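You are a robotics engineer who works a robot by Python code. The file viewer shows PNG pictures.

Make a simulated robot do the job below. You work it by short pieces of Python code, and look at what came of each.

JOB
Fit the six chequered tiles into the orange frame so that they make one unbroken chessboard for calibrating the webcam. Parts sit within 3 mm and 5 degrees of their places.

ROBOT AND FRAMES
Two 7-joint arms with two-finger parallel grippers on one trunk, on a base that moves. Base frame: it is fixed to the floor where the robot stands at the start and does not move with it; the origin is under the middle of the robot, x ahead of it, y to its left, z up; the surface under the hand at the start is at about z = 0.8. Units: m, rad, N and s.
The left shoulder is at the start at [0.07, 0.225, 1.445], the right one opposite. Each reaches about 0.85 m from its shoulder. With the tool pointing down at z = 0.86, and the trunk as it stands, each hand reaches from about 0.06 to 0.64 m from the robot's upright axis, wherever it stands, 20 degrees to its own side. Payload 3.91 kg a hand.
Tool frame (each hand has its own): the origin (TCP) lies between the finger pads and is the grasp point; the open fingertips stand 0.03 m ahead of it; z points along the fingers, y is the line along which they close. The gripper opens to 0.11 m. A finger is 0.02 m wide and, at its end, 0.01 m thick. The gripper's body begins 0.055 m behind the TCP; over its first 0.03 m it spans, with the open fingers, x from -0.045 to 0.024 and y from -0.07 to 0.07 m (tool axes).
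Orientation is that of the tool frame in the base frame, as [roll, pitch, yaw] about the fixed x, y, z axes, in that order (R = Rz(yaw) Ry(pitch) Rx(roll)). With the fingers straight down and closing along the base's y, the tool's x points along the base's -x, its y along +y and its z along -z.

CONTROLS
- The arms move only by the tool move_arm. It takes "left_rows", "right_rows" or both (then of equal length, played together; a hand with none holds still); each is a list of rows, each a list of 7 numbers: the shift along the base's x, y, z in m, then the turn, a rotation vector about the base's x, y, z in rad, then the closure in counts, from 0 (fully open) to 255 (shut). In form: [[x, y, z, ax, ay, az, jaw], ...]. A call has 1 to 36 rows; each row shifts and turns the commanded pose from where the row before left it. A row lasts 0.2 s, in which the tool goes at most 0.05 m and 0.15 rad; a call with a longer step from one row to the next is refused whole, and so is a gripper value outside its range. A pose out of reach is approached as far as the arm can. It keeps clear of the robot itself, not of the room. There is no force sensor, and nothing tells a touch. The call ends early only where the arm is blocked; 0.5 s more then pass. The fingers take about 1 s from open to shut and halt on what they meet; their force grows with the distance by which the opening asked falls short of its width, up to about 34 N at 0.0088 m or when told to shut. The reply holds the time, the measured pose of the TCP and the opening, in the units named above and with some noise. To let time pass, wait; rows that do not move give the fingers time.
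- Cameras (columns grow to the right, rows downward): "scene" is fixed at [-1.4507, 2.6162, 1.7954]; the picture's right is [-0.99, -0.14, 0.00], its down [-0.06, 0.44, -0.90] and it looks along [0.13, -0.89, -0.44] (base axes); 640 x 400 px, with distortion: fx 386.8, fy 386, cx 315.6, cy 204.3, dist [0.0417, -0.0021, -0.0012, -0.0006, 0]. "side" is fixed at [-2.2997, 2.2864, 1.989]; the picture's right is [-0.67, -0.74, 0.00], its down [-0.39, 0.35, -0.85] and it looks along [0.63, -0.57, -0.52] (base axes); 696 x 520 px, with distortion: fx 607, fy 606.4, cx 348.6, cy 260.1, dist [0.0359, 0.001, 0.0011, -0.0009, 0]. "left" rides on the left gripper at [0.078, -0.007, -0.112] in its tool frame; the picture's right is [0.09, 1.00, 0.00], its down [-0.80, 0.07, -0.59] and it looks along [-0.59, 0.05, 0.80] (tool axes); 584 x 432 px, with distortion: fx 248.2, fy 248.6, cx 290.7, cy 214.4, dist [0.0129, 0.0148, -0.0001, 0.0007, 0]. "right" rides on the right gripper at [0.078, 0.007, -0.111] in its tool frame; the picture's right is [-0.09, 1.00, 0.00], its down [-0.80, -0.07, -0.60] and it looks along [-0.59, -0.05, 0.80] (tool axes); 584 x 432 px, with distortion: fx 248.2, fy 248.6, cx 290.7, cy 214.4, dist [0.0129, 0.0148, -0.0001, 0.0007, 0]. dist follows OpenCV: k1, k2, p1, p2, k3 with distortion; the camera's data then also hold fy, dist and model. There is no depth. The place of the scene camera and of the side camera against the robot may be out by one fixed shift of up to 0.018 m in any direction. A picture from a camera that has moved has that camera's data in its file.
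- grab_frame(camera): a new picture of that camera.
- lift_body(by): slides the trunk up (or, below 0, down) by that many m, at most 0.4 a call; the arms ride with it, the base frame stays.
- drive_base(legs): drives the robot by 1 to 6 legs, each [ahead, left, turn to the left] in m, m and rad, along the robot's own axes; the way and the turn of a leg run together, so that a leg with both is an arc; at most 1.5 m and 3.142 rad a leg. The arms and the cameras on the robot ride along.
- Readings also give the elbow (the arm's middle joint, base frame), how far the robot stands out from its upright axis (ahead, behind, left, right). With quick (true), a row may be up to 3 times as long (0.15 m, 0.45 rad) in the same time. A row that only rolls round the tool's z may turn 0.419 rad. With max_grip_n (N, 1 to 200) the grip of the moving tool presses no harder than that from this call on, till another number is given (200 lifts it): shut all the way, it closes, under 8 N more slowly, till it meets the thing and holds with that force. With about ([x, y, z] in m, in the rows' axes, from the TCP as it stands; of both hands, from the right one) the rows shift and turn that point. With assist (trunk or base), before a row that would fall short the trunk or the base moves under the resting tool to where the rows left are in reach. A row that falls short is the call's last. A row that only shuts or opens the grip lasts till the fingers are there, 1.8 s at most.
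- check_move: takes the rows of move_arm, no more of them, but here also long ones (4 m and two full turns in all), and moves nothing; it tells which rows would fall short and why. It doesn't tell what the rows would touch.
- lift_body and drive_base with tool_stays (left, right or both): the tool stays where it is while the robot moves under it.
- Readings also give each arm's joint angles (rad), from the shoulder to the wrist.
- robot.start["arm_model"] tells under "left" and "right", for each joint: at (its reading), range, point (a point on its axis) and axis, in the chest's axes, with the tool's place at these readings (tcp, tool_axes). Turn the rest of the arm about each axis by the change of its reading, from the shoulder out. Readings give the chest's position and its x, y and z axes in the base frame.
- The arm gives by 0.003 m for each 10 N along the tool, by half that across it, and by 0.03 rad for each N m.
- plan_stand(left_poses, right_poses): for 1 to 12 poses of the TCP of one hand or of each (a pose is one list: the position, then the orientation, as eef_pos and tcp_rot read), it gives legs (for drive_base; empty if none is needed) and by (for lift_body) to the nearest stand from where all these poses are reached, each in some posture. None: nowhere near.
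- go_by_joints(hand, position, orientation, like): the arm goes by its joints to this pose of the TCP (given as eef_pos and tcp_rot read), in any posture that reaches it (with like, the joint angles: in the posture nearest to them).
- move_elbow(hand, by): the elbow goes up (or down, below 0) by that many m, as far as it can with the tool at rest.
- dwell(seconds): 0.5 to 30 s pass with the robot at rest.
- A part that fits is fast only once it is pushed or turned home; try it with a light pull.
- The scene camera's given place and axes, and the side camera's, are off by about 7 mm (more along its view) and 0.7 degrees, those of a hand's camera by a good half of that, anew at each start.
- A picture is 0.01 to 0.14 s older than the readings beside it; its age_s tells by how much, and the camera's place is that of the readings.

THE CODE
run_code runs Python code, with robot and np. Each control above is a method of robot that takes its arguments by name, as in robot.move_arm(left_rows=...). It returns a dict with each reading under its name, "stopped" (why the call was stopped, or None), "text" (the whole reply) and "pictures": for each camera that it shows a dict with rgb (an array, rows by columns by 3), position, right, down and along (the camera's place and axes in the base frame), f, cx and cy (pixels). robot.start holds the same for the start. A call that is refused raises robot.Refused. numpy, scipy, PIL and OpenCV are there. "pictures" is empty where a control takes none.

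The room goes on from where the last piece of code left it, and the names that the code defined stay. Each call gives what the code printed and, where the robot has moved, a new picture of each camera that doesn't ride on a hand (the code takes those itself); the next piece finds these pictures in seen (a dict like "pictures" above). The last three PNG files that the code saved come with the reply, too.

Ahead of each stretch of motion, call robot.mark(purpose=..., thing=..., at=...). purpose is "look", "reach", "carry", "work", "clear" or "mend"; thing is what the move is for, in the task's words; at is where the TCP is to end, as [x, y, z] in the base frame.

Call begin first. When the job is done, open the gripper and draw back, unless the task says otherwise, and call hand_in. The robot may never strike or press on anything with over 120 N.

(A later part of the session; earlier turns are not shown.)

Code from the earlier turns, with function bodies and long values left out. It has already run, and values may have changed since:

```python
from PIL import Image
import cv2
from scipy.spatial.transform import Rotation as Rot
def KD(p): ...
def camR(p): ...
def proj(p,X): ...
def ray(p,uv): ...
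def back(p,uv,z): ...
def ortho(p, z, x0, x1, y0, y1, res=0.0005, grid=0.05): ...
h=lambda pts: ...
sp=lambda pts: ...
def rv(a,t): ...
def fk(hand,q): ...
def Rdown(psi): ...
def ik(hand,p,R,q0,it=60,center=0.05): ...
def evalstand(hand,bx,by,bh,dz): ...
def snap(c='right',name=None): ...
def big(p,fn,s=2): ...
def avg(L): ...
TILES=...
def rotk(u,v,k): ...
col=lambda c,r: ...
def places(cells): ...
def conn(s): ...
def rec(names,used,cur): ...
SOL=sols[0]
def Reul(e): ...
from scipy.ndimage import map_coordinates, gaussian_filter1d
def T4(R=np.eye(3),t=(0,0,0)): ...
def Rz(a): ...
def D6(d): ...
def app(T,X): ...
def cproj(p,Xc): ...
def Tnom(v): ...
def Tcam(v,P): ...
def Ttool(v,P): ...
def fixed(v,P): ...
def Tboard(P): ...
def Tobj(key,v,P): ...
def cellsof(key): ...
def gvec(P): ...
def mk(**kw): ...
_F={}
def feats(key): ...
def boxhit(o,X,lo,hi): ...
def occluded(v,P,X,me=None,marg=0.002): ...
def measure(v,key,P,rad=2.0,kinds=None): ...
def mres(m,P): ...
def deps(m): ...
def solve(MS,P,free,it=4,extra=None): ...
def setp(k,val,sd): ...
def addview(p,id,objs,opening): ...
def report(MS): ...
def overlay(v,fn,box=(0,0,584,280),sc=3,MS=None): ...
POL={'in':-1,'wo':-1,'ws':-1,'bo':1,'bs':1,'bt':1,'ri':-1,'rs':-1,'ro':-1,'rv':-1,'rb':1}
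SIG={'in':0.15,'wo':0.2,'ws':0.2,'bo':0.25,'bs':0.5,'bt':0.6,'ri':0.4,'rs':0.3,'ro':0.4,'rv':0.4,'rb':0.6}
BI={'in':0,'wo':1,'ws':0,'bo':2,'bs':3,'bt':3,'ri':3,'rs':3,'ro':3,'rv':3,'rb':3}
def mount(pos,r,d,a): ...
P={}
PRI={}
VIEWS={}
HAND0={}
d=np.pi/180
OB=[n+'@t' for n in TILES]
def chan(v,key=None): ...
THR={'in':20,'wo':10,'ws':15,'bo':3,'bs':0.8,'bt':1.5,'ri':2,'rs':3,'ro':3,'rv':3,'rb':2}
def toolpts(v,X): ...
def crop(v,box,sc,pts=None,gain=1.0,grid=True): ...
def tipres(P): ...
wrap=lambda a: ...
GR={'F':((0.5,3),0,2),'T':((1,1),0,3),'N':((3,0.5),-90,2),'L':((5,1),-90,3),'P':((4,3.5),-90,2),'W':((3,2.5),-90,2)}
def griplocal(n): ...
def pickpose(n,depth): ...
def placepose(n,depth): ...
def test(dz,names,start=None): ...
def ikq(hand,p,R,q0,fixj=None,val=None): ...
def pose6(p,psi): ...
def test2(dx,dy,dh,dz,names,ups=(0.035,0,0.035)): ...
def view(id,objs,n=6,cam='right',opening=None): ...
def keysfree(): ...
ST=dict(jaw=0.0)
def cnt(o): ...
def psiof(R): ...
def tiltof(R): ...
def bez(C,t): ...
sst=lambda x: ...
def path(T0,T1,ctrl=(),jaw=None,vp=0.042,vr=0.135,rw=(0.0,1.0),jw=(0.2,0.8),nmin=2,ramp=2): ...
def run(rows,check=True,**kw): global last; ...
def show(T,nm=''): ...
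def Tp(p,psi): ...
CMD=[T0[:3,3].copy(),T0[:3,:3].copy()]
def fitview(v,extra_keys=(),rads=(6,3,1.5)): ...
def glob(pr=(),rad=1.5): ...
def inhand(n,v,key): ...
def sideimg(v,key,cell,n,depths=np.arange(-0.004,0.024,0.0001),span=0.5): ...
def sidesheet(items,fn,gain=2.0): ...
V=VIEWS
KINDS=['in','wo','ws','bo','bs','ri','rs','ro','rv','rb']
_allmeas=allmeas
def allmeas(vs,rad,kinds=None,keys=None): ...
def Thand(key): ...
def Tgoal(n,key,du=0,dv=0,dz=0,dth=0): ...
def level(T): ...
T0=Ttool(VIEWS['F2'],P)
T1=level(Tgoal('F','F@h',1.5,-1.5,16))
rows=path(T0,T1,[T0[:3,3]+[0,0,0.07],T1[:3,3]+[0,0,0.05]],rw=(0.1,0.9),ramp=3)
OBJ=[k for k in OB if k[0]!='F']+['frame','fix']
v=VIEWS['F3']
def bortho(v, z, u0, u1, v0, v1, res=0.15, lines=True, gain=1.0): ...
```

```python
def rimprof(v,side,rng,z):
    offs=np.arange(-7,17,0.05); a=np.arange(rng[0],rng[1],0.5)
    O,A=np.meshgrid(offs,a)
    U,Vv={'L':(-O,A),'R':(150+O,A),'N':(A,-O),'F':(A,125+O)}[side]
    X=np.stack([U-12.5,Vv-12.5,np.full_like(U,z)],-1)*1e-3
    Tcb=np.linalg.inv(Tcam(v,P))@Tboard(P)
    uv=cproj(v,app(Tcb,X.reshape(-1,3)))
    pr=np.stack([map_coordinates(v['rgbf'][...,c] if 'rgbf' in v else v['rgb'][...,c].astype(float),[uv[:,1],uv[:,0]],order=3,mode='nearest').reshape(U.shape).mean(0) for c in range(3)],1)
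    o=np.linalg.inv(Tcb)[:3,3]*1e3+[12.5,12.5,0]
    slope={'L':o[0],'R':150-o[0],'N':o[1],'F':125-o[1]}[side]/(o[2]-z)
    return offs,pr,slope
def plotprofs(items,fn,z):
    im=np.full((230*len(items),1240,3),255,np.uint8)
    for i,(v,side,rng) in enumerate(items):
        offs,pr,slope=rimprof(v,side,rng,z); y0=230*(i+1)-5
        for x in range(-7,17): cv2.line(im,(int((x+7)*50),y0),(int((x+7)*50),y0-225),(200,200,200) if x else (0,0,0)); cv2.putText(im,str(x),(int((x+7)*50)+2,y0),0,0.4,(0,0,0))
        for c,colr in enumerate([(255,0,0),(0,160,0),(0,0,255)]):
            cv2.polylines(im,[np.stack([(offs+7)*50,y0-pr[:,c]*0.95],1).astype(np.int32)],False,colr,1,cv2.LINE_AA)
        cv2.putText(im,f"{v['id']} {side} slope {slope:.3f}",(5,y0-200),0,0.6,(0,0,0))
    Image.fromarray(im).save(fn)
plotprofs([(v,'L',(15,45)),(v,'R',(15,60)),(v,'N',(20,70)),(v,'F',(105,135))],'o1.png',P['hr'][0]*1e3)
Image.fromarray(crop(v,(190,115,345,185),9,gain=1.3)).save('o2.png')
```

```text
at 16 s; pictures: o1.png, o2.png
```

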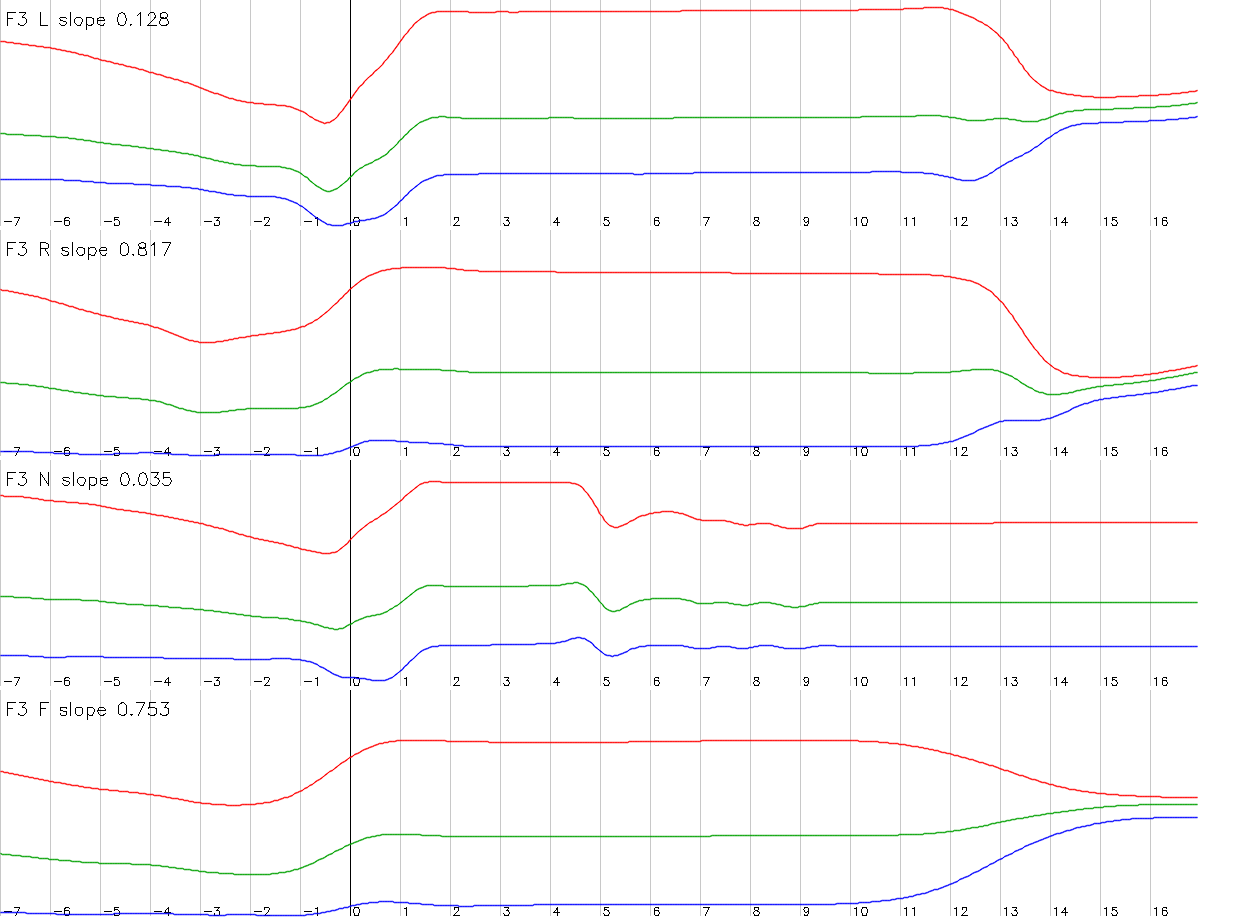

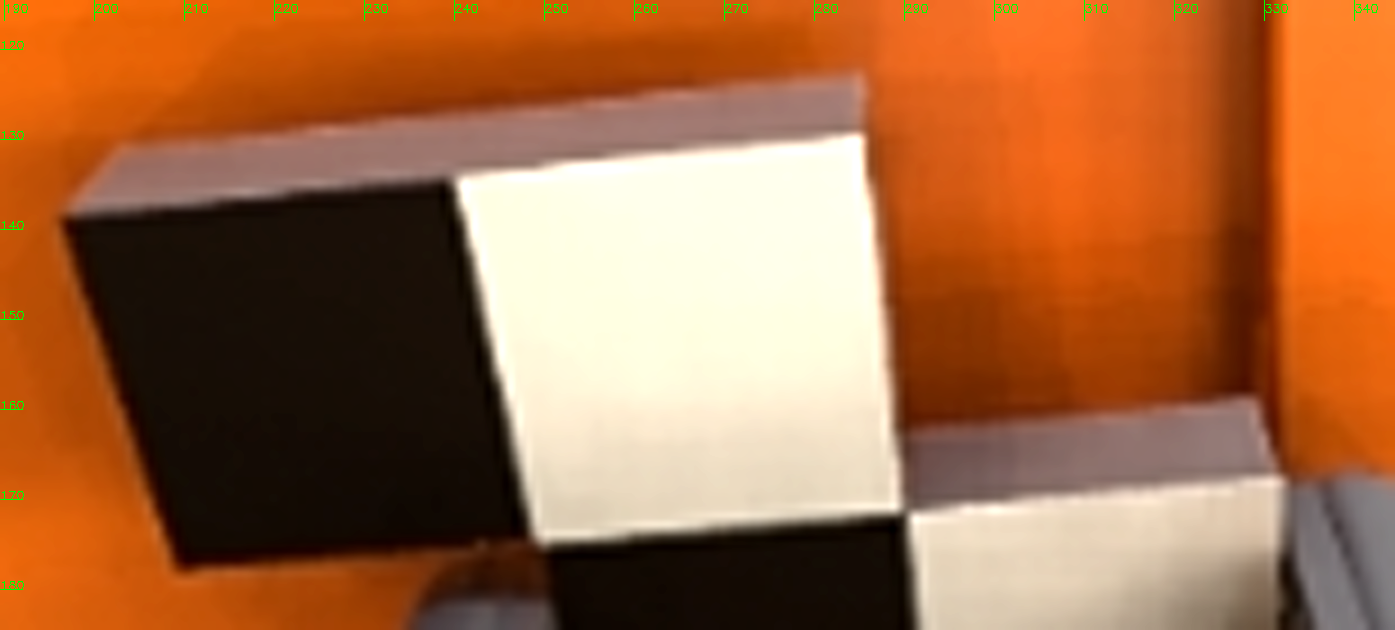

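```python
GP=['s','e','h','hx','hr','cl','cr','wr','one','e2']
for k in ['cu','cv','wn']: P.pop(k,None)
setp('cl',0.00105,0.00015); setp('cr',0.0003,0.00015); setp('wr',0.0133,0.001); setp('one',0.001,1e-9); FROZEN={'h','one'}
_F.clear(); out=[]
for n,mid,L,ck,dz in [((-1,0),(-0.5,2),5,'cl',-0.3),((1,0),(5.5,2),5,'cr',-1),((0,1),(2.5,4.5),6,'cr',-1),((0,-1),(2.5,-0.5),6,'cl',-0.3)]:
    n=np.array(n,float); t=np.array([-n[1],n[0]])
    for a in np.linspace(-L/2+0.3,L/2-0.3,L*4):
        c=np.array(mid)+a*t
        out.append((mk(s=c,hr=[0,0,1],one=[0,0,dz],**{ck:n}),-n,t,'rc'))
        if n[1]>=0: out.append((mk(s=c,hr=[0,0,1],one=[0,0,-0.5],wr=n),n,t,'ro'))
_F['frame']=dict(M=np.array([o[0] for o in out]),n=np.array([[*o[1],0] for o in out]),t=np.array([[*o[2],0] for o in out]),kind=np.array([o[3] for o in out]))
POL['rc']=-1; THR['rc']=3; SIG['rc']=0.35; BI['rc']=3; KINDS=['in','wo','ws','bo','bs','rc','ro','rv']
# the tile may settle in the grip when lifted: own pose from here on
def rehand(old,new,v):
    HAND0[new]=Thand(old); setp(new,np.zeros(6),[0.0005,0.0005,0.0005,0.01,0.01,0.01]); v['objs']=[new if k==old else k for k in v['objs']]
rehand('F@h','F@h2',v)
for i in range(2): MS=glob()
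MS=glob(['m:right','zt','hf','hr','hx','e','e2','cl','cr','wr','board','F@h2','v:F3','b:right'])
def rel(n,key,v):
    k,c,r=SOL[n][:3]; s=P['s'][0]
    A=np.linalg.inv(Tboard(P))@Tobj(key,v,P); ctr=np.mean([(a*s,b*s,0) for a,b,w in TILES[n]],0)
    nom=np.array([c*s,r*s,P['h'][0]])+Rz(k*np.pi/2)@ctr
    w=Rot.from_matrix(A[:3,:3]@Rz(-k*np.pi/2)).as_rotvec()
    o=(app(A,ctr[None])[0]-nom)*1e3
    print(key,'offset u,v,z mm',o.round(2),'yaw deg %.2f'%(w[2]/d),'tilt mrad',(w[:2]*1e3).round(1)); return o,w
rel('F','F@h2',v); show(Ttool(v,P)); print(Thand('F@h2'))
report([m for m in MS if m['v'] is v])
overlay(v,'o1.png',(0,0,400,270),3,MS)
plotprofs([(v,'L',(15,45)),(v,'R',(15,60)),(v,'N',(20,70)),(v,'F',(105,135))],'o2.png',P['hr'][0]*1e3)
```

```text
bo:243 -0.00/0.13  bs:191 -0.02/0.14  in:429 -0.00/0.08  wo:368 0.00/0.07  ws:163 0.01/0.07  ro:132 -0.01/0.18  rc:204 -0.01/0.15
bo:243 -0.00/0.13  bs:191 -0.02/0.14  in:429 -0.00/0.08  wo:368 0.00/0.07  ws:163 0.01/0.07  ro:132 -0.02/0.18  rc:205 -0.01/0.15
bo:244 -0.00/0.13  bs:191 -0.02/0.14  in:429 -0.00/0.08  wo:368 0.00/0.07  ws:163 0.01/0.07  ro:132 -0.02/0.18  rc:206 -0.01/0.15
m:right [-0.00059 -0.0012  -0.00166  0.00388 -0.00399  0.0065 ] [0.00018 0.00025 0.0004  0.00087 0.00094 0.00091]
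zt [0.79963] [0.00047]
hf [0.00381] [0.00031]
hr [0.00334] [0.00027]
hx [0.01201] [0.0002]
e [0.00022] [0.00002]
e2 [-0.] [0.00012]
cl [0.001] [0.00007]
cr [0.00063] [0.00008]
wr [0.01342] [0.00008]
board [ 0.50945  0.17769 -1.44967] [0.00039 0.00036 0.00117]
F@h2 [-0.00011  0.00008  0.00003  0.00207 -0.0027   0.00056] [0.0001  0.00022 0.00038 0.00267 0.00349 0.00181]
v:F3 [-0.00052  0.00008 -0.00048 -0.00096 -0.00146  0.00038] [0.00032 0.00033 0.00028 0.00102 0.00097 0.00084]
b:right [-0.03044 -0.11352 -0.16257  0.00473] [0.01018 0.02537 0.03137 0.03224]
F@h2 offset u,v,z mm [ 1.94 -2.13 14.99] yaw deg 0.23 tilt mrad [ 9.3 -2.5]
 [584.25 172.26 853.61] psi 6.83 tilt mrad [ 0.2 -3.6]
[[-0.00585 -0.99997  0.00577  0.00073]
 [-0.99998  0.00586  0.00221 -0.01251]
 [-0.00224 -0.00576 -0.99998  0.02314]
 [ 0.       0.       0.       1.     ]]
ws:15 0.06/0.11  bs:8 0.12/0.10  rc:56 0.05/0.18  ro:43 0.11/0.17  bo:15 0.03/0.13  wo:14 0.00/0.10  in:20 0.00/0.11
at 16 s; pictures: o1.png, o2.png
```

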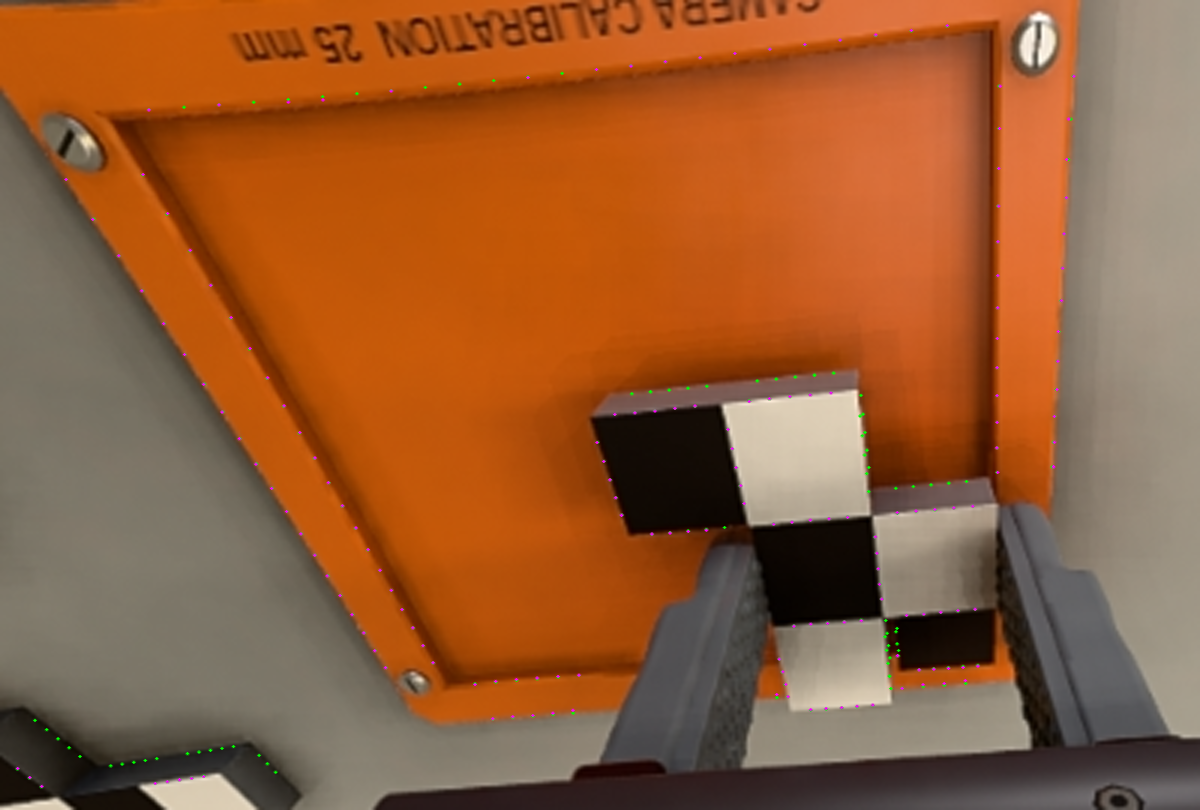

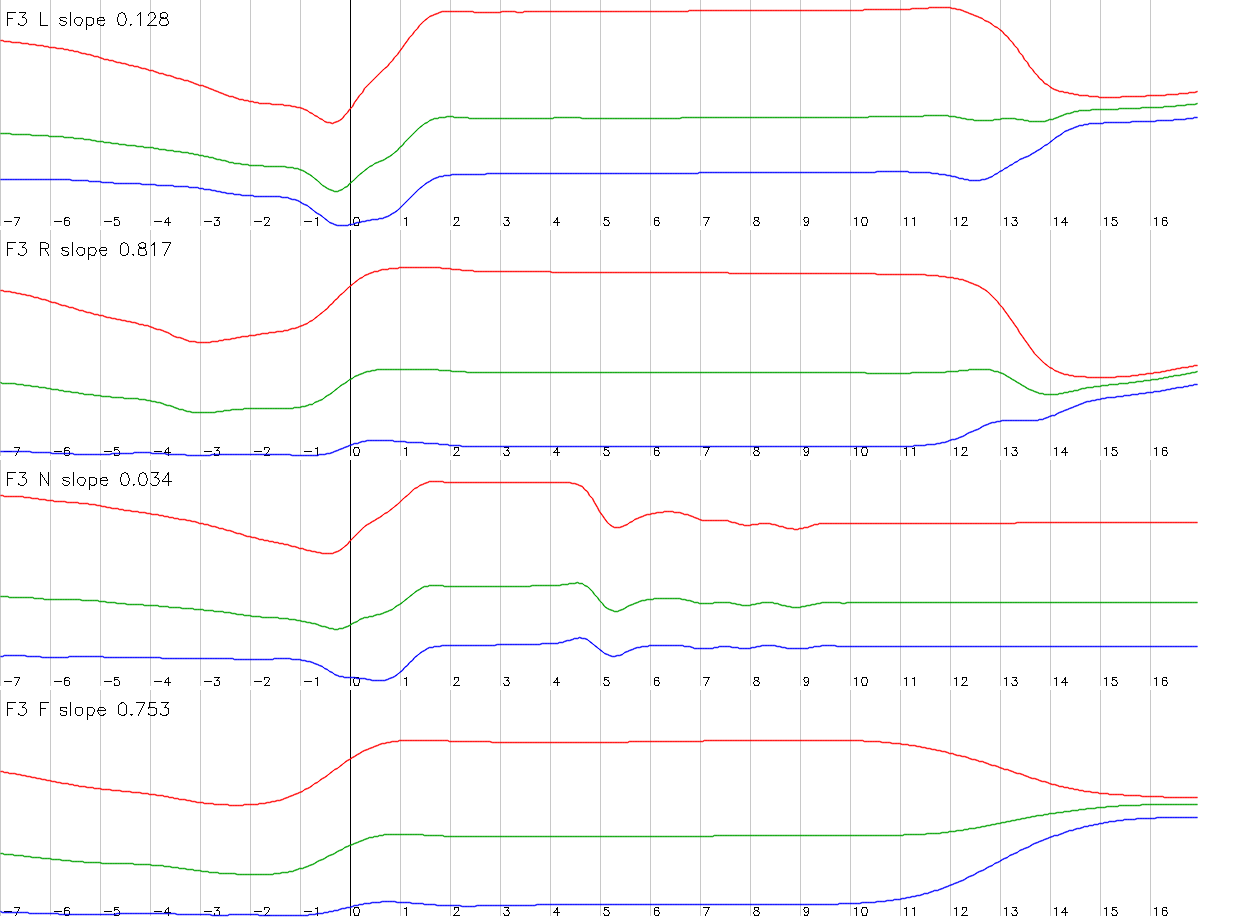

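```python
def goal(n,key,du,dv,dz,dth=0,tf=0.5):
    # tool pose that puts the tile at the given offset; only a part of the in-hand tilt is corrected
    T=Tgoal(n,key,du,dv,dz,dth); R=T[:3,:3]; R2=Rot.from_rotvec(tf*tiltof(R)).as_matrix()@Rdown(psiof(R))
    s=P['s'][0]; ctr=app(Thand(key),np.array([np.mean([(a*s,b*s,-0.006) for a,b,w in TILES[n]],0)]))[0]
    return T4(R2,T[:3,3]+R@ctr-R2@ctr)
def chain(T0,Ts,jaw=None):
    rows=[]
    for T in Ts:
        rows.append([*map(float,T[:3,3]-T0[:3,3]),*map(float,Rot.from_matrix(T[:3,:3]@T0[:3,:3].T).as_rotvec()),ST['jaw'] if jaw is None else jaw]); T0=T
    return rows
T0=Ttool(VIEWS['F3'],P)
rows=chain(T0,[goal('F','F@h2',*o) for o in [(1.6,-1.6,12.5),(1.3,-1.3,9),(0.6,-0.6,5.5),(0.25,-0.25,2.5),(0.2,-0.2,0.4)]])
print(np.array(rows))
run(rows)
v=view('F4',OBJ+['F@h2']); rehand('F@h2','F@h3',v)
MS=fitview(v,['F@h3'],rads=(3,2,1.5)); print(P['F@h3']); rel('F','F@h3',v); show(Ttool(v,P))
overlay(v,'o1.png',(150,90,400,270),5,MS)
```

```text
[[  0.00067   0.00038  -0.00251   0.0006    0.00656  -0.00399 255.     ]
 [  0.00026   0.00033  -0.0035    0.        0.        0.      255.     ]
 [  0.00061   0.00078  -0.0035    0.        0.        0.      255.     ]
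 [  0.00031   0.00039  -0.003     0.        0.        0.      255.     ]
 [  0.00004   0.00006  -0.0021    0.        0.        0.      255.     ]]
rows 5 stopped None t 17.5 tcp [0.5867, 0.1752, 0.8407] psi 6.57 open 0.049 q [-0.063, 0.084, -0.916, 1.583, -0.056, -1.478, 0.991] elbow [0.4104, -0.1364, 1.0858] chest [0.3219, 0.0869, 1.3858]
ro:44 0.12/0.16  rc:58 0.08/0.09  bo:13 0.03/0.10  wo:14 -0.00/0.08  in:20 -0.00/0.09  ws:10 0.07/0.09  bs:5 0.05/0.17
[ 0.      -0.       0.00002 -0.0004  -0.00078 -0.00061]
F@h3 offset u,v,z mm [0.08 0.8  1.66] yaw deg -0.14 tilt mrad [-1.6 -2.4]
 [587.26 174.45 840.2 ] psi 6.50 tilt mrad [-0.2  7. ]
at 17 s; pictures: scene, side, o1.png
```

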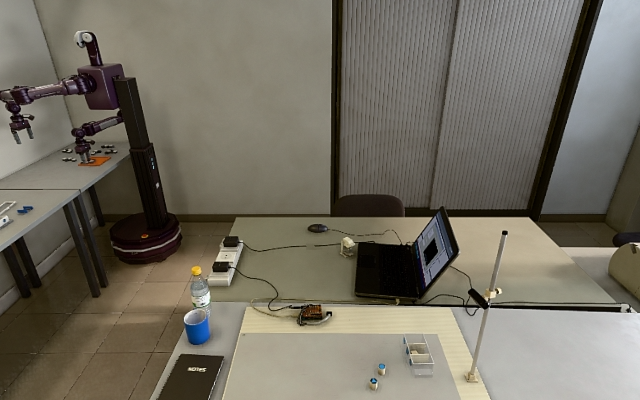

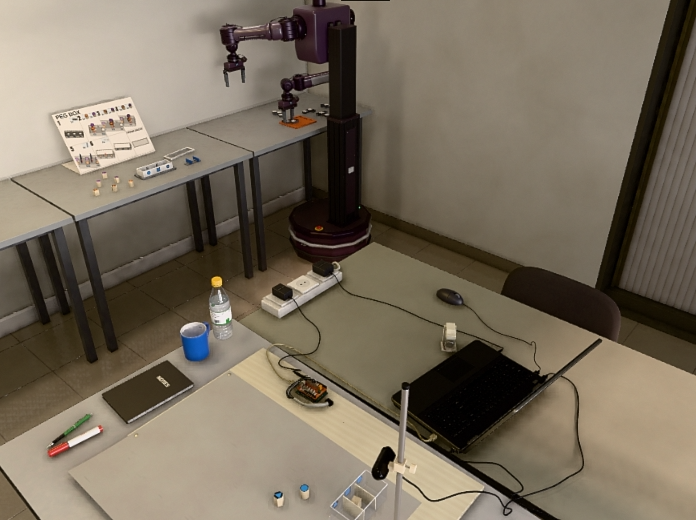

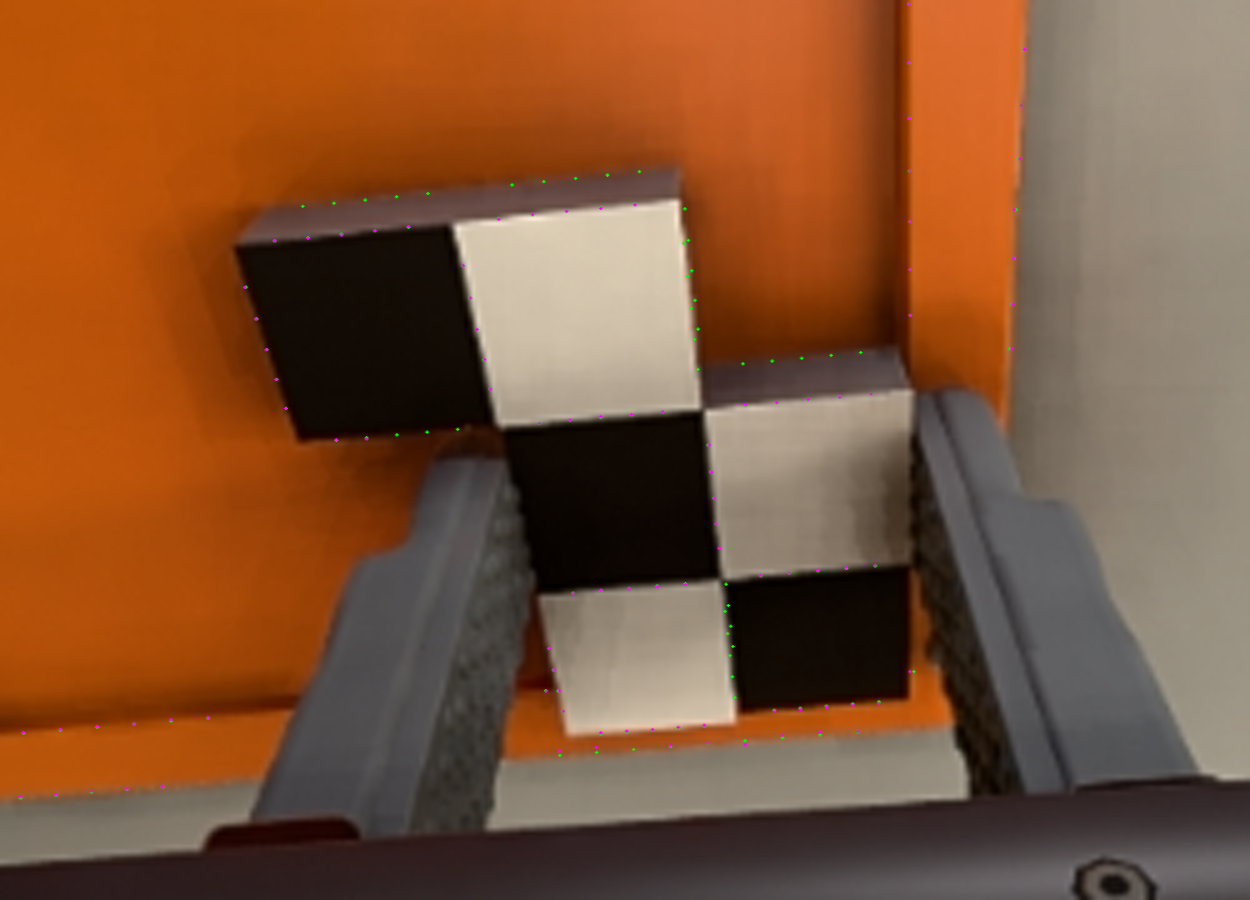

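```python
MS=glob(['m:right','hf','hr','e2','cl','cr'])
rel('F','F@h3',v)
def err(v):
    T=Ttool(v,P); print('seen - commanded mm',((T[:3,3]-CMD[0])*1e3).round(2),'mrad',(Rot.from_matrix(T[:3,:3]@CMD[1].T).as_rotvec()*1e3).round(1))
err(v)
T0=Ttool(v,P); G=goal('F','F@h3',0.1,0.0,-0.1); G[:3,:3]=T0[:3,:3]
o,w=rel('F','F@h3',v)
dp=Tboard(P)[:3,:3]@(np.array([0.1,0.0,-0.1])-o)*1e-3
rows=[[*map(float,dp/2),0,0,0,255.0]]*2
run(rows)
v=view('F5',OBJ+['F@h3']); rehand('F@h3','F@h4',v)
MS=fitview(v,['F@h4'],rads=(3,2,1.5)); print(P['F@h4']); rel('F','F@h4',v); show(Ttool(v,P)); err(v)
Image.fromarray(crop(v,(190,110,360,245),8)).save('o1.png')
```

```text
bo:257 -0.00/0.13  bs:196 -0.03/0.14  in:449 -0.00/0.08  wo:382 0.00/0.08  ws:173 0.01/0.07  ro:176 -0.02/0.19  rc:263 -0.00/0.14
m:right [-0.00059 -0.00126 -0.00165  0.00355 -0.00399  0.00674] [0.00017 0.00022 0.00032 0.00078 0.00088 0.00086]
hf [0.00393] [0.0003]
hr [0.00318] [0.00026]
e2 [0.00002] [0.00011]
cl [0.001] [0.00006]
cr [0.00062] [0.00007]
F@h3 offset u,v,z mm [0.08 0.81 1.56] yaw deg -0.14 tilt mrad [-1.4 -2.1]
seen - commanded mm [-0.28 -0.07 -0.05] mrad [-0.   3.7 -0.2]
F@h3 offset u,v,z mm [0.08 0.81 1.56] yaw deg -0.14 tilt mrad [-1.4 -2.1]
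rows 2 stopped None t 18.0 tcp [0.5873, 0.1747, 0.8394] psi 6.57 open 0.049 q [-0.065, 0.086, -0.916, 1.583, -0.054, -1.471, 0.991] elbow [0.4105, -0.1405, 1.0846] chest [0.322, 0.0867, 1.3859]
ro:45 0.06/0.12  rc:58 0.03/0.15  bo:18 0.02/0.12  bs:10 -0.50/0.56  wo:14 -0.02/0.07  in:20 -0.00/0.10  ws:10 0.06/0.10
[-0.00001 -0.00001  0.00003 -0.00041  0.00013 -0.00022]
F@h4 offset u,v,z mm [0.13 0.61 0.44] yaw deg -0.17 tilt mrad [0.6 0.1]
 [587.08 174.35 839.2 ] psi 6.50 tilt mrad [2.4 5. ]
seen - commanded mm [ 0.3  -0.09  0.51] mrad [ 2.4  1.6 -0.5]
at 18 s; pictures: scene, side, o1.png
```

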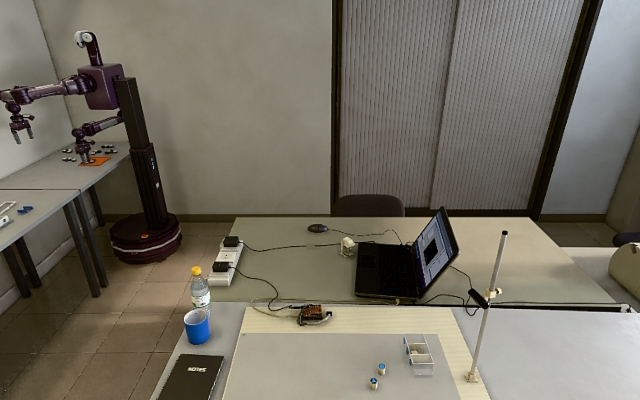

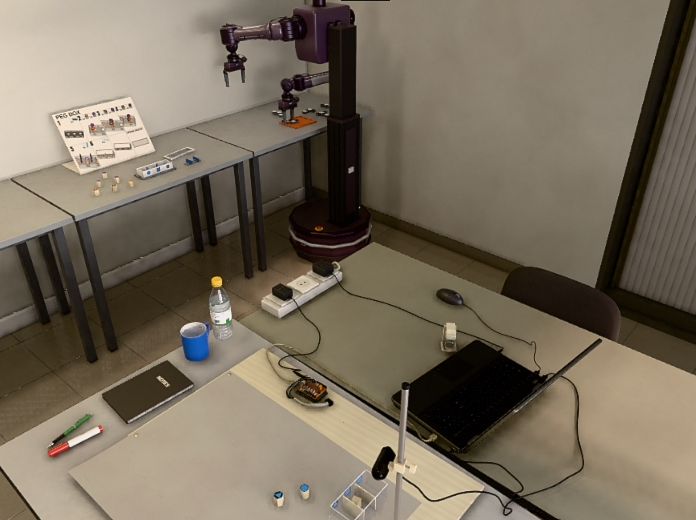

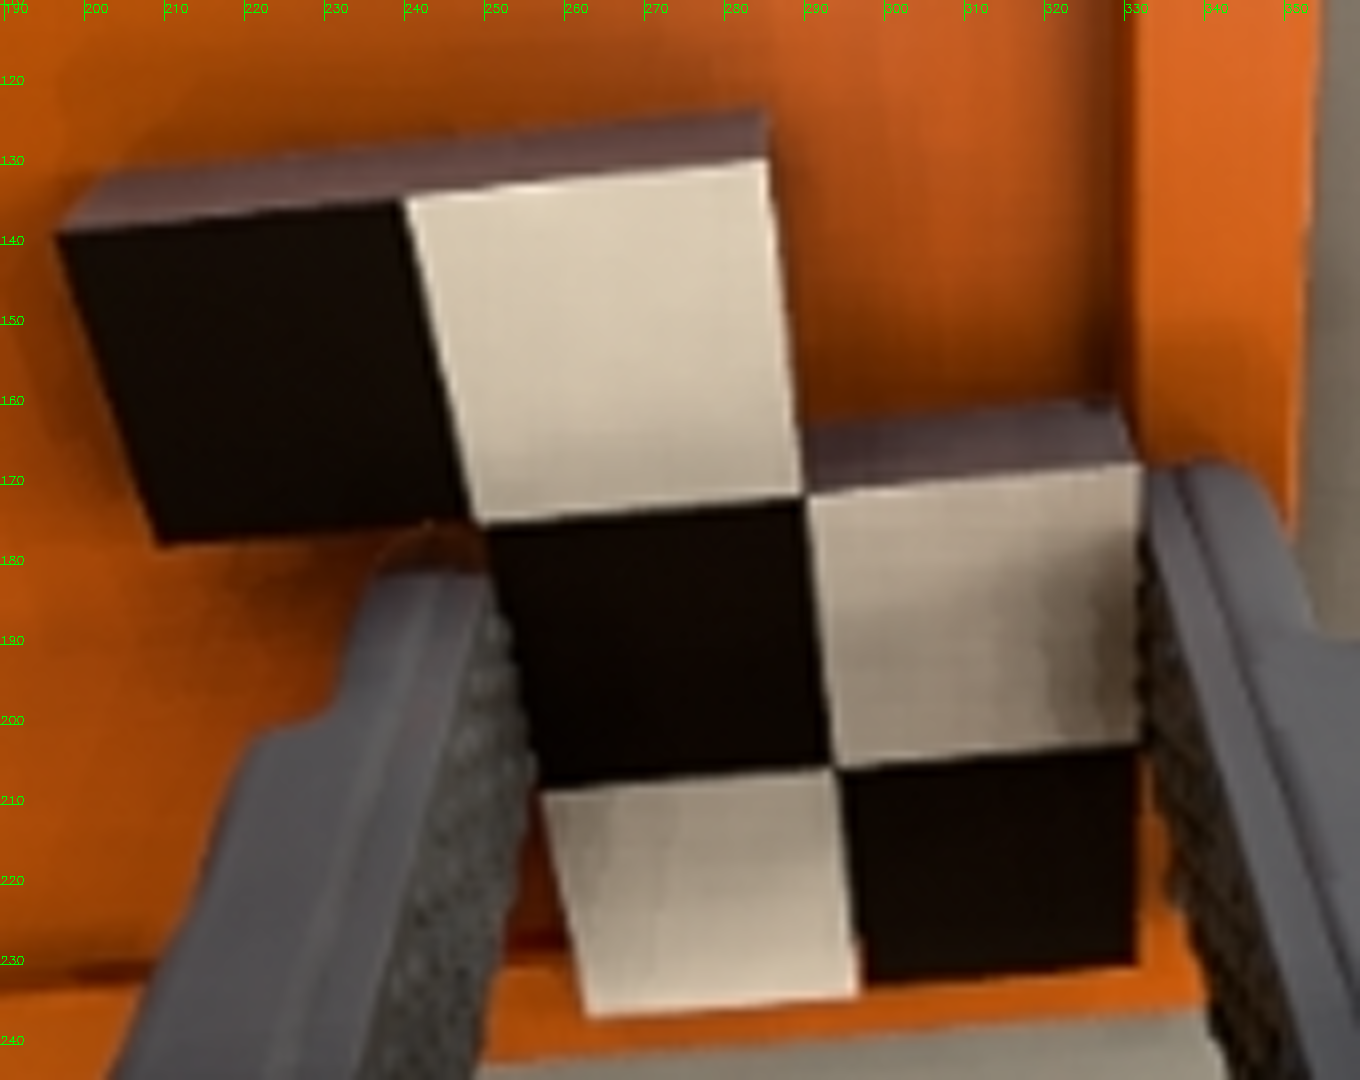

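```python
def release(n,w,vid,extra=0.010):
    global OBJ
    robot.mark(purpose='clear',thing=n+'-shaped tile',at=[float(x) for x in CMD[0]])
    run([[0,0,0,0,0,0,cnt(w+extra)]],check=False)
    setp(n+'@f',[0,0,0],[0.003,0.003,0.05]); OBJ=OBJ+[n+'@f']
    v=view(vid,OBJ); MS=fitview(v,[n+'@f'],rads=(3,2,1.5)); rel(n,n+'@f',v); err(v)
    return v,MS
v,MS=release('F',0.05,'F6')
MS=glob(['m:right','hf','hr','e','e2','cl','cr','F@f','hx'])
rel('F','F@h4',VIEWS['F5']); rel('F','F@f',v)
Image.fromarray(crop(v,(190,110,360,245),8)).save('o1.png')
Image.fromarray(bortho(v,12,-20,110,30,145,res=0.12)).save('o2.png')
```

```text
rows 1 stopped None t 19.1 tcp [0.5879, 0.1733, 0.839] psi 6.45 open 0.0597 q [-0.063, 0.091, -0.92, 1.587, -0.051, -1.471, 0.995] elbow [0.4089, -0.1406, 1.0841] chest [0.3225, 0.0862, 1.3844]
rc:55 0.04/0.09  ro:45 0.04/0.18  bo:16 0.01/0.15  bs:10 -0.33/0.41  wo:19 0.01/0.13  in:20 -0.04/0.09  ws:10 0.11/0.03
F@f offset u,v,z mm [0.75 0.68 0.  ] yaw deg -0.18 tilt mrad [0. 0.]
seen - commanded mm [ 0.72 -1.83  0.53] mrad [ 2.9 -0.9 -3.1]
bo:290 -0.00/0.13  bs:216 -0.04/0.13  in:489 -0.00/0.08  wo:415 0.00/0.08  ws:193 0.02/0.08  ro:266 -0.01/0.19  rc:376 0.00/0.14
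m:right [-0.00058 -0.00132 -0.00162  0.00317 -0.00401  0.00709] [0.00016 0.0002  0.00028 0.00067 0.0008  0.0008 ]
hf [0.00429] [0.00021]
hr [0.00274] [0.00016]
e [0.0002] [0.00002]
e2 [0.00025] [0.00006]
cl [0.00109] [0.00005]
cr [0.00066] [0.00006]
F@f [ 0.0007   0.00053 -0.00366] [0.00006 0.00008 0.00119]
hx [0.01207] [0.00013]
F@h4 offset u,v,z mm [0.09 0.54 0.23] yaw deg -0.17 tilt mrad [0.9 1. ]
F@f offset u,v,z mm [0.68 0.53 0.  ] yaw deg -0.21 tilt mrad [0. 0.]
at 19 s; pictures: scene, side, o1.png, o2.png
```

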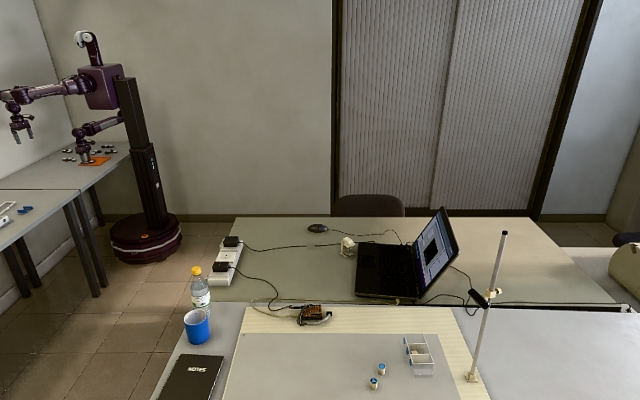

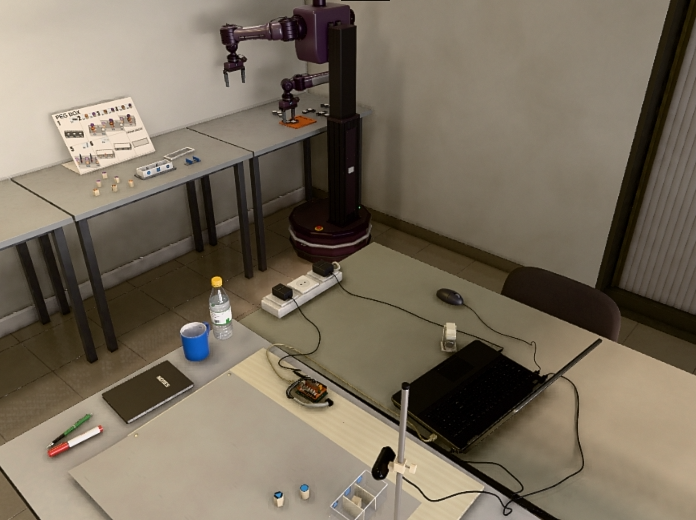

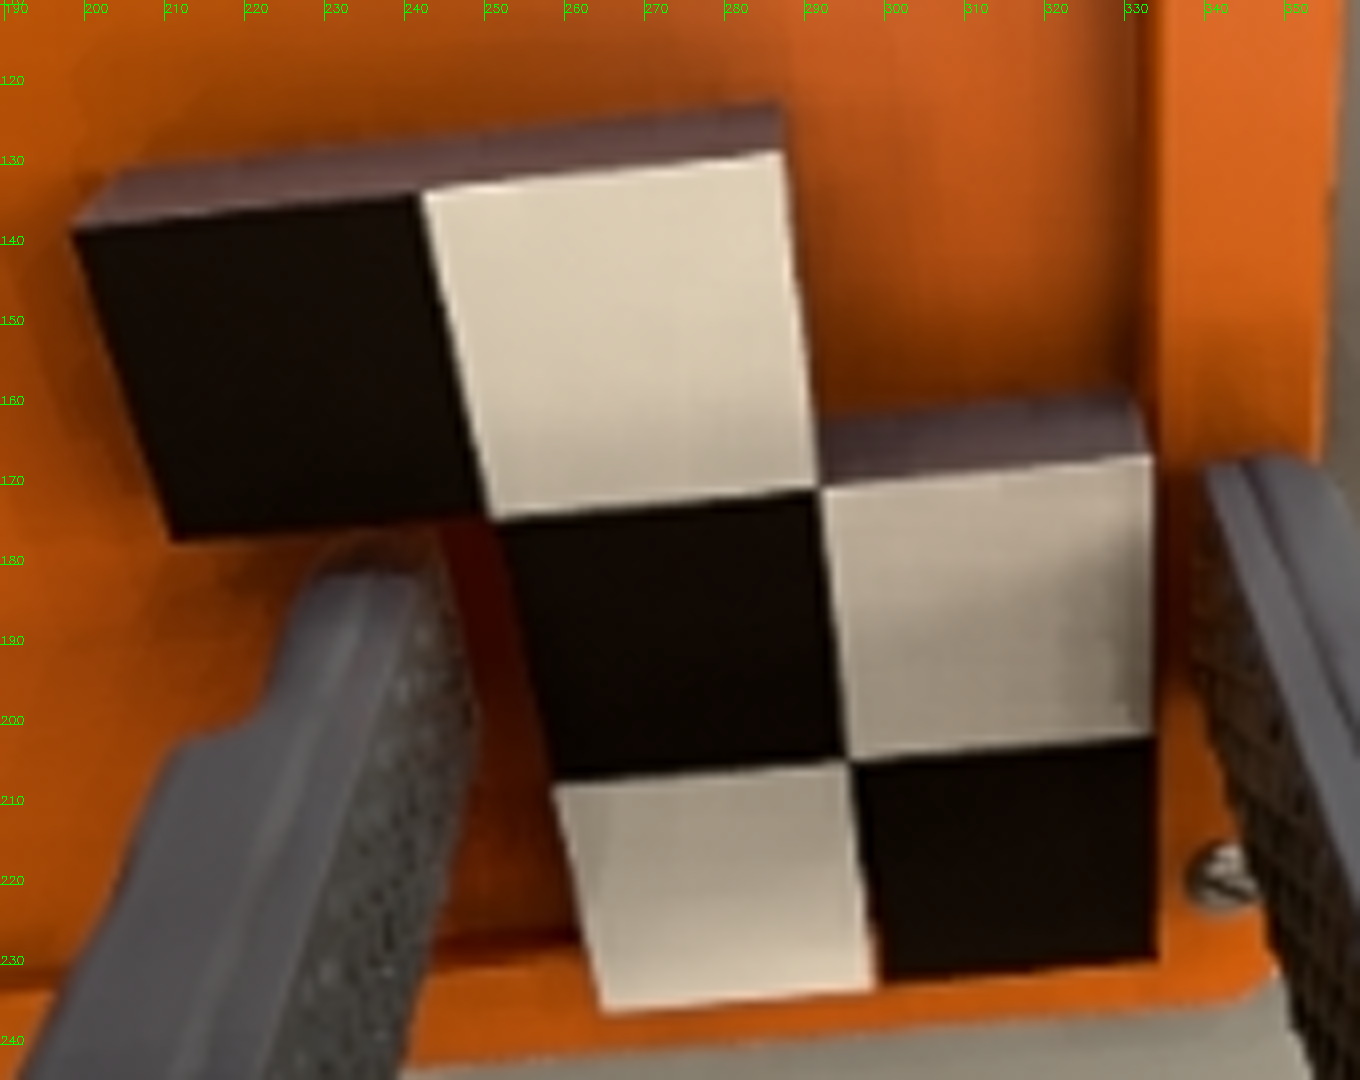

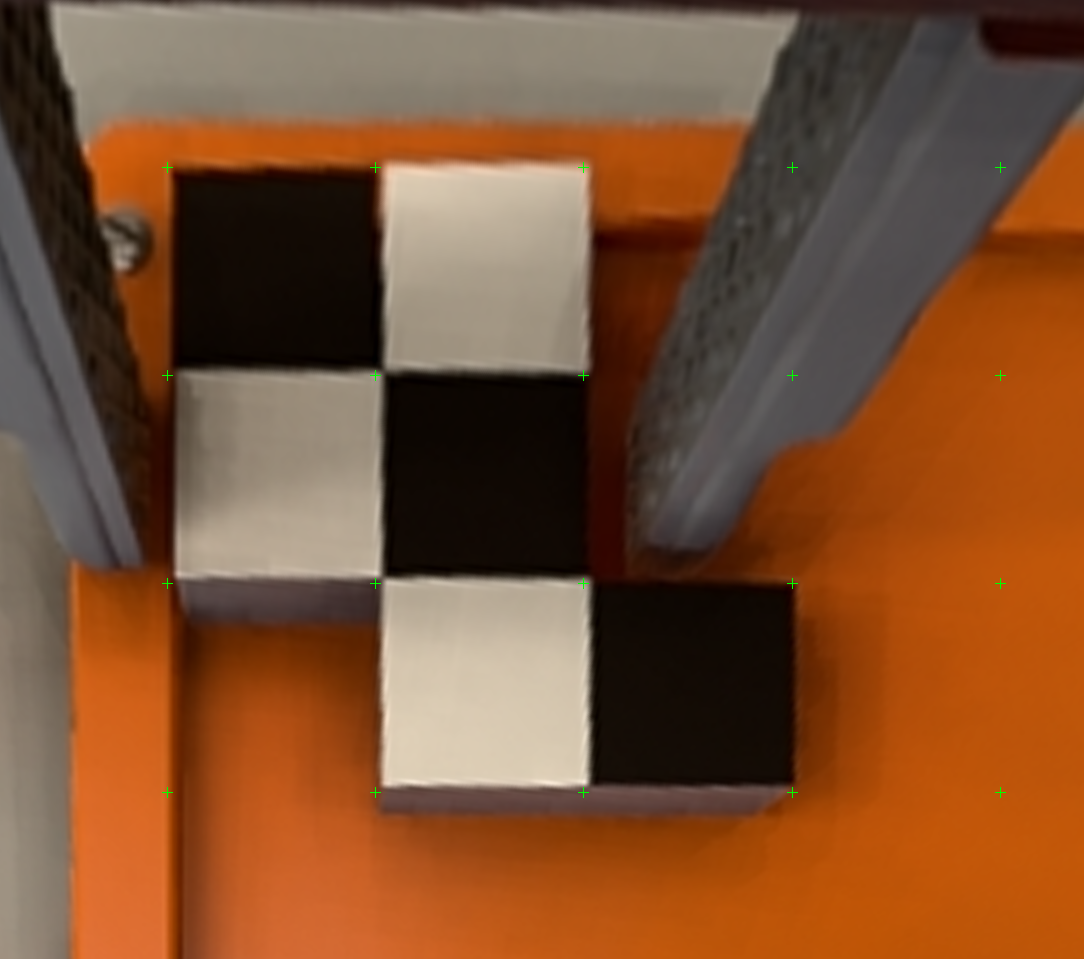

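```python
def fitnew(v,extra=()):
    return fitview(v,extra,rads=(4,2.5,1.5))
def reach(n,vfrom,depth=0.007,margin=0.018,h=0.06,hover=0.0):
    T0=Ttool(vfrom,P); p,psi=pickpose(n,depth); T1=Tp(p+[0,0,hover],psi); z=np.array([0,0,1.])
    rows=path(T0,T1,[T0[:3,3]+0.035*z,T0[:3,3]+h*z,T1[:3,3]+h*z,T1[:3,3]+0.04*z],jaw=cnt(GR[n][2]*0.025+margin),rw=(0.15,0.8),jw=(0.2,0.7),ramp=3)
    X=T0[:3,3]+np.cumsum(np.array(rows)[:,:3],0); print(X.round(3).T); print(np.cumsum(np.array(rows)[:,5]).round(2))
    robot.mark(purpose='reach',thing=n+'-shaped tile',at=[float(x) for x in p])
    run(rows); show(T1,'aim')
    v=view(n+'1',OBJ); MS=fitnew(v); show(Ttool(v,P),'seen'); err(v)
    return v,MS
v,MS=reach('T',VIEWS['F6'])
overlay(v,'o1.png',(0,0,584,280),2,MS)
```

```text
[[ 0.588  0.587  0.586  0.585  0.583  0.582  0.58   0.579  0.577  0.575  0.574  0.572  0.57   0.569  0.567  0.566  0.565  0.565]
 [ 0.172  0.164  0.154  0.14   0.124  0.107  0.089  0.071  0.053  0.034  0.015 -0.004 -0.023 -0.042 -0.06  -0.077 -0.085 -0.085]
 [ 0.849  0.864  0.871  0.877  0.88   0.883  0.885  0.886  0.886  0.886  0.885  0.884  0.881  0.878  0.872  0.862  0.845  0.835]]
[-0.   -0.01 -0.11 -0.24 -0.36 -0.49 -0.62 -0.74 -0.87 -1.   -1.13 -1.25 -1.38 -1.51 -1.63 -1.7  -1.7  -1.7 ]
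rows 18 stopped None t 23.1 tcp [0.5657, -0.0846, 0.8335] psi -90.96 open 0.0927 q [-0.726, -0.058, -0.124, 2.0, 0.408, -1.258, 1.384] elbow [0.2343, -0.1345, 1.1481] chest [0.3211, 0.0865, 1.3843]
aim [564.95 -85.32 834.79] psi -91.25 tilt mrad [0. 0.]
bs:25 0.03/0.09  bo:28 -0.00/0.09  in:35 -0.05/0.09  wo:27 -0.02/0.11  ws:14 -0.03/0.11
seen [565.32 -83.06 834.15] psi -91.02 tilt mrad [1.5 3.9]
seen - commanded mm [1.26 0.48 0.22] mrad [-0.2  0.1  0.8]
at 23 s; pictures: scene, side, o1.png
```

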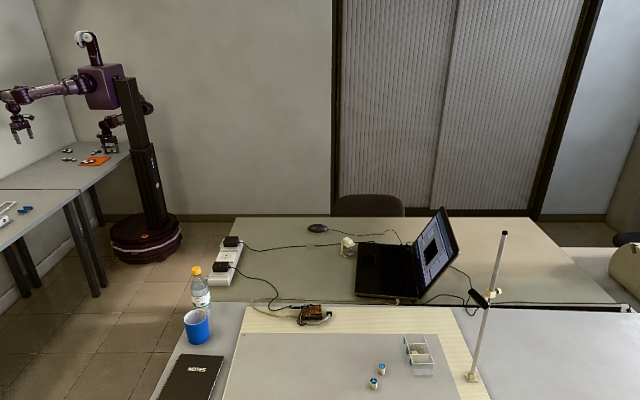

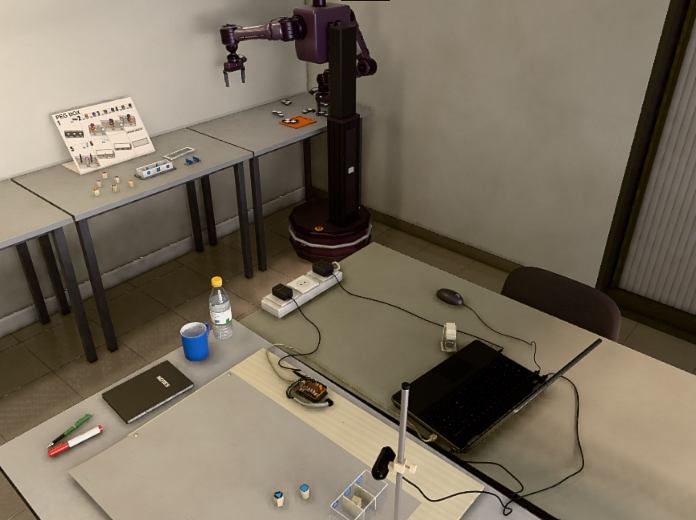

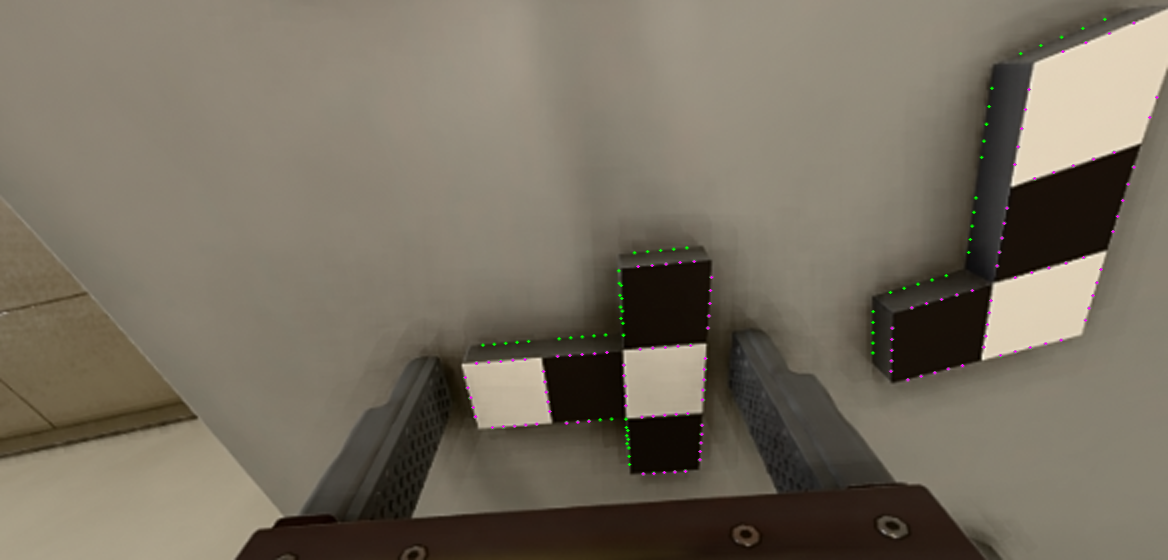

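```python
ERRS=[]
def grip(n,v,depth=0.007,frac=0.8,force=15):
    global OBJ
    T0=Ttool(v,P); p,psi=pickpose(n,depth); T1=Tp(p,psi)
    r=chain(T0,[T1],jaw=cnt(GR[n][2]*0.025+0.006))[0]; r[:6]=[x*frac for x in r[:6]]; print('corr',np.round(r,4))
    run([r,[0,0,0,0,0,0,255.0]],max_grip_n=force)
    OBJ=[k for k in OBJ if k!=n+'@t']
    v=view(n+'2',OBJ); inhand(n,v,n+'@h'); MS=fitnew(v,[n+'@h']); show(Ttool(v,P)); err(v); print(Thand(n+'@h'))
    return v,MS
MS=glob(['m:right','T@t'])
v,MS=grip('T',VIEWS['T1'])
overlay(v,'o1.png',(150,90,430,270),4,MS)
```

```text
bo:319 -0.00/0.13  bs:241 -0.05/0.13  in:524 -0.01/0.08  wo:442 0.00/0.08  ws:207 0.02/0.08  ro:265 -0.01/0.20  rc:377 -0.00/0.14
m:right [-0.0005  -0.00145 -0.00186  0.00298 -0.00443  0.00704] [0.00014 0.00019 0.00027 0.00063 0.00073 0.00077]
T@t [ 0.5895  -0.08595 -1.5922 ] [0.00023 0.00021 0.00124]
corr [-0.0003 -0.0017  0.0005 -0.0014 -0.0028 -0.003  67.2273]
rows 2 stopped None t 24.7 tcp [0.5637, -0.0869, 0.8339] psi -91.25 open 0.0739 q [-0.73, -0.058, -0.122, 2.004, 0.414, -1.253, 1.384] elbow [0.2298, -0.1325, 1.1472] chest [0.321, 0.0865, 1.3843]
in:30 0.02/0.08  ws:8 -0.03/0.09  wo:10 -0.02/0.06  bo:19 0.06/0.12  bs:15 -0.08/0.16
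 [562.6  -85.41 834.76] psi -91.26 tilt mrad [-1.8  0.8]
seen - commanded mm [-1.19 -0.18  0.31] mrad [-2.  -0.3 -0.5]
[[-1.       0.00054 -0.00296 -0.00069]
 [ 0.00055  1.      -0.00236  0.02497]
 [ 0.00296 -0.00236 -0.99999  0.02254]
 [ 0.       0.       0.       1.     ]]
at 25 s; pictures: scene, side, o1.png
```

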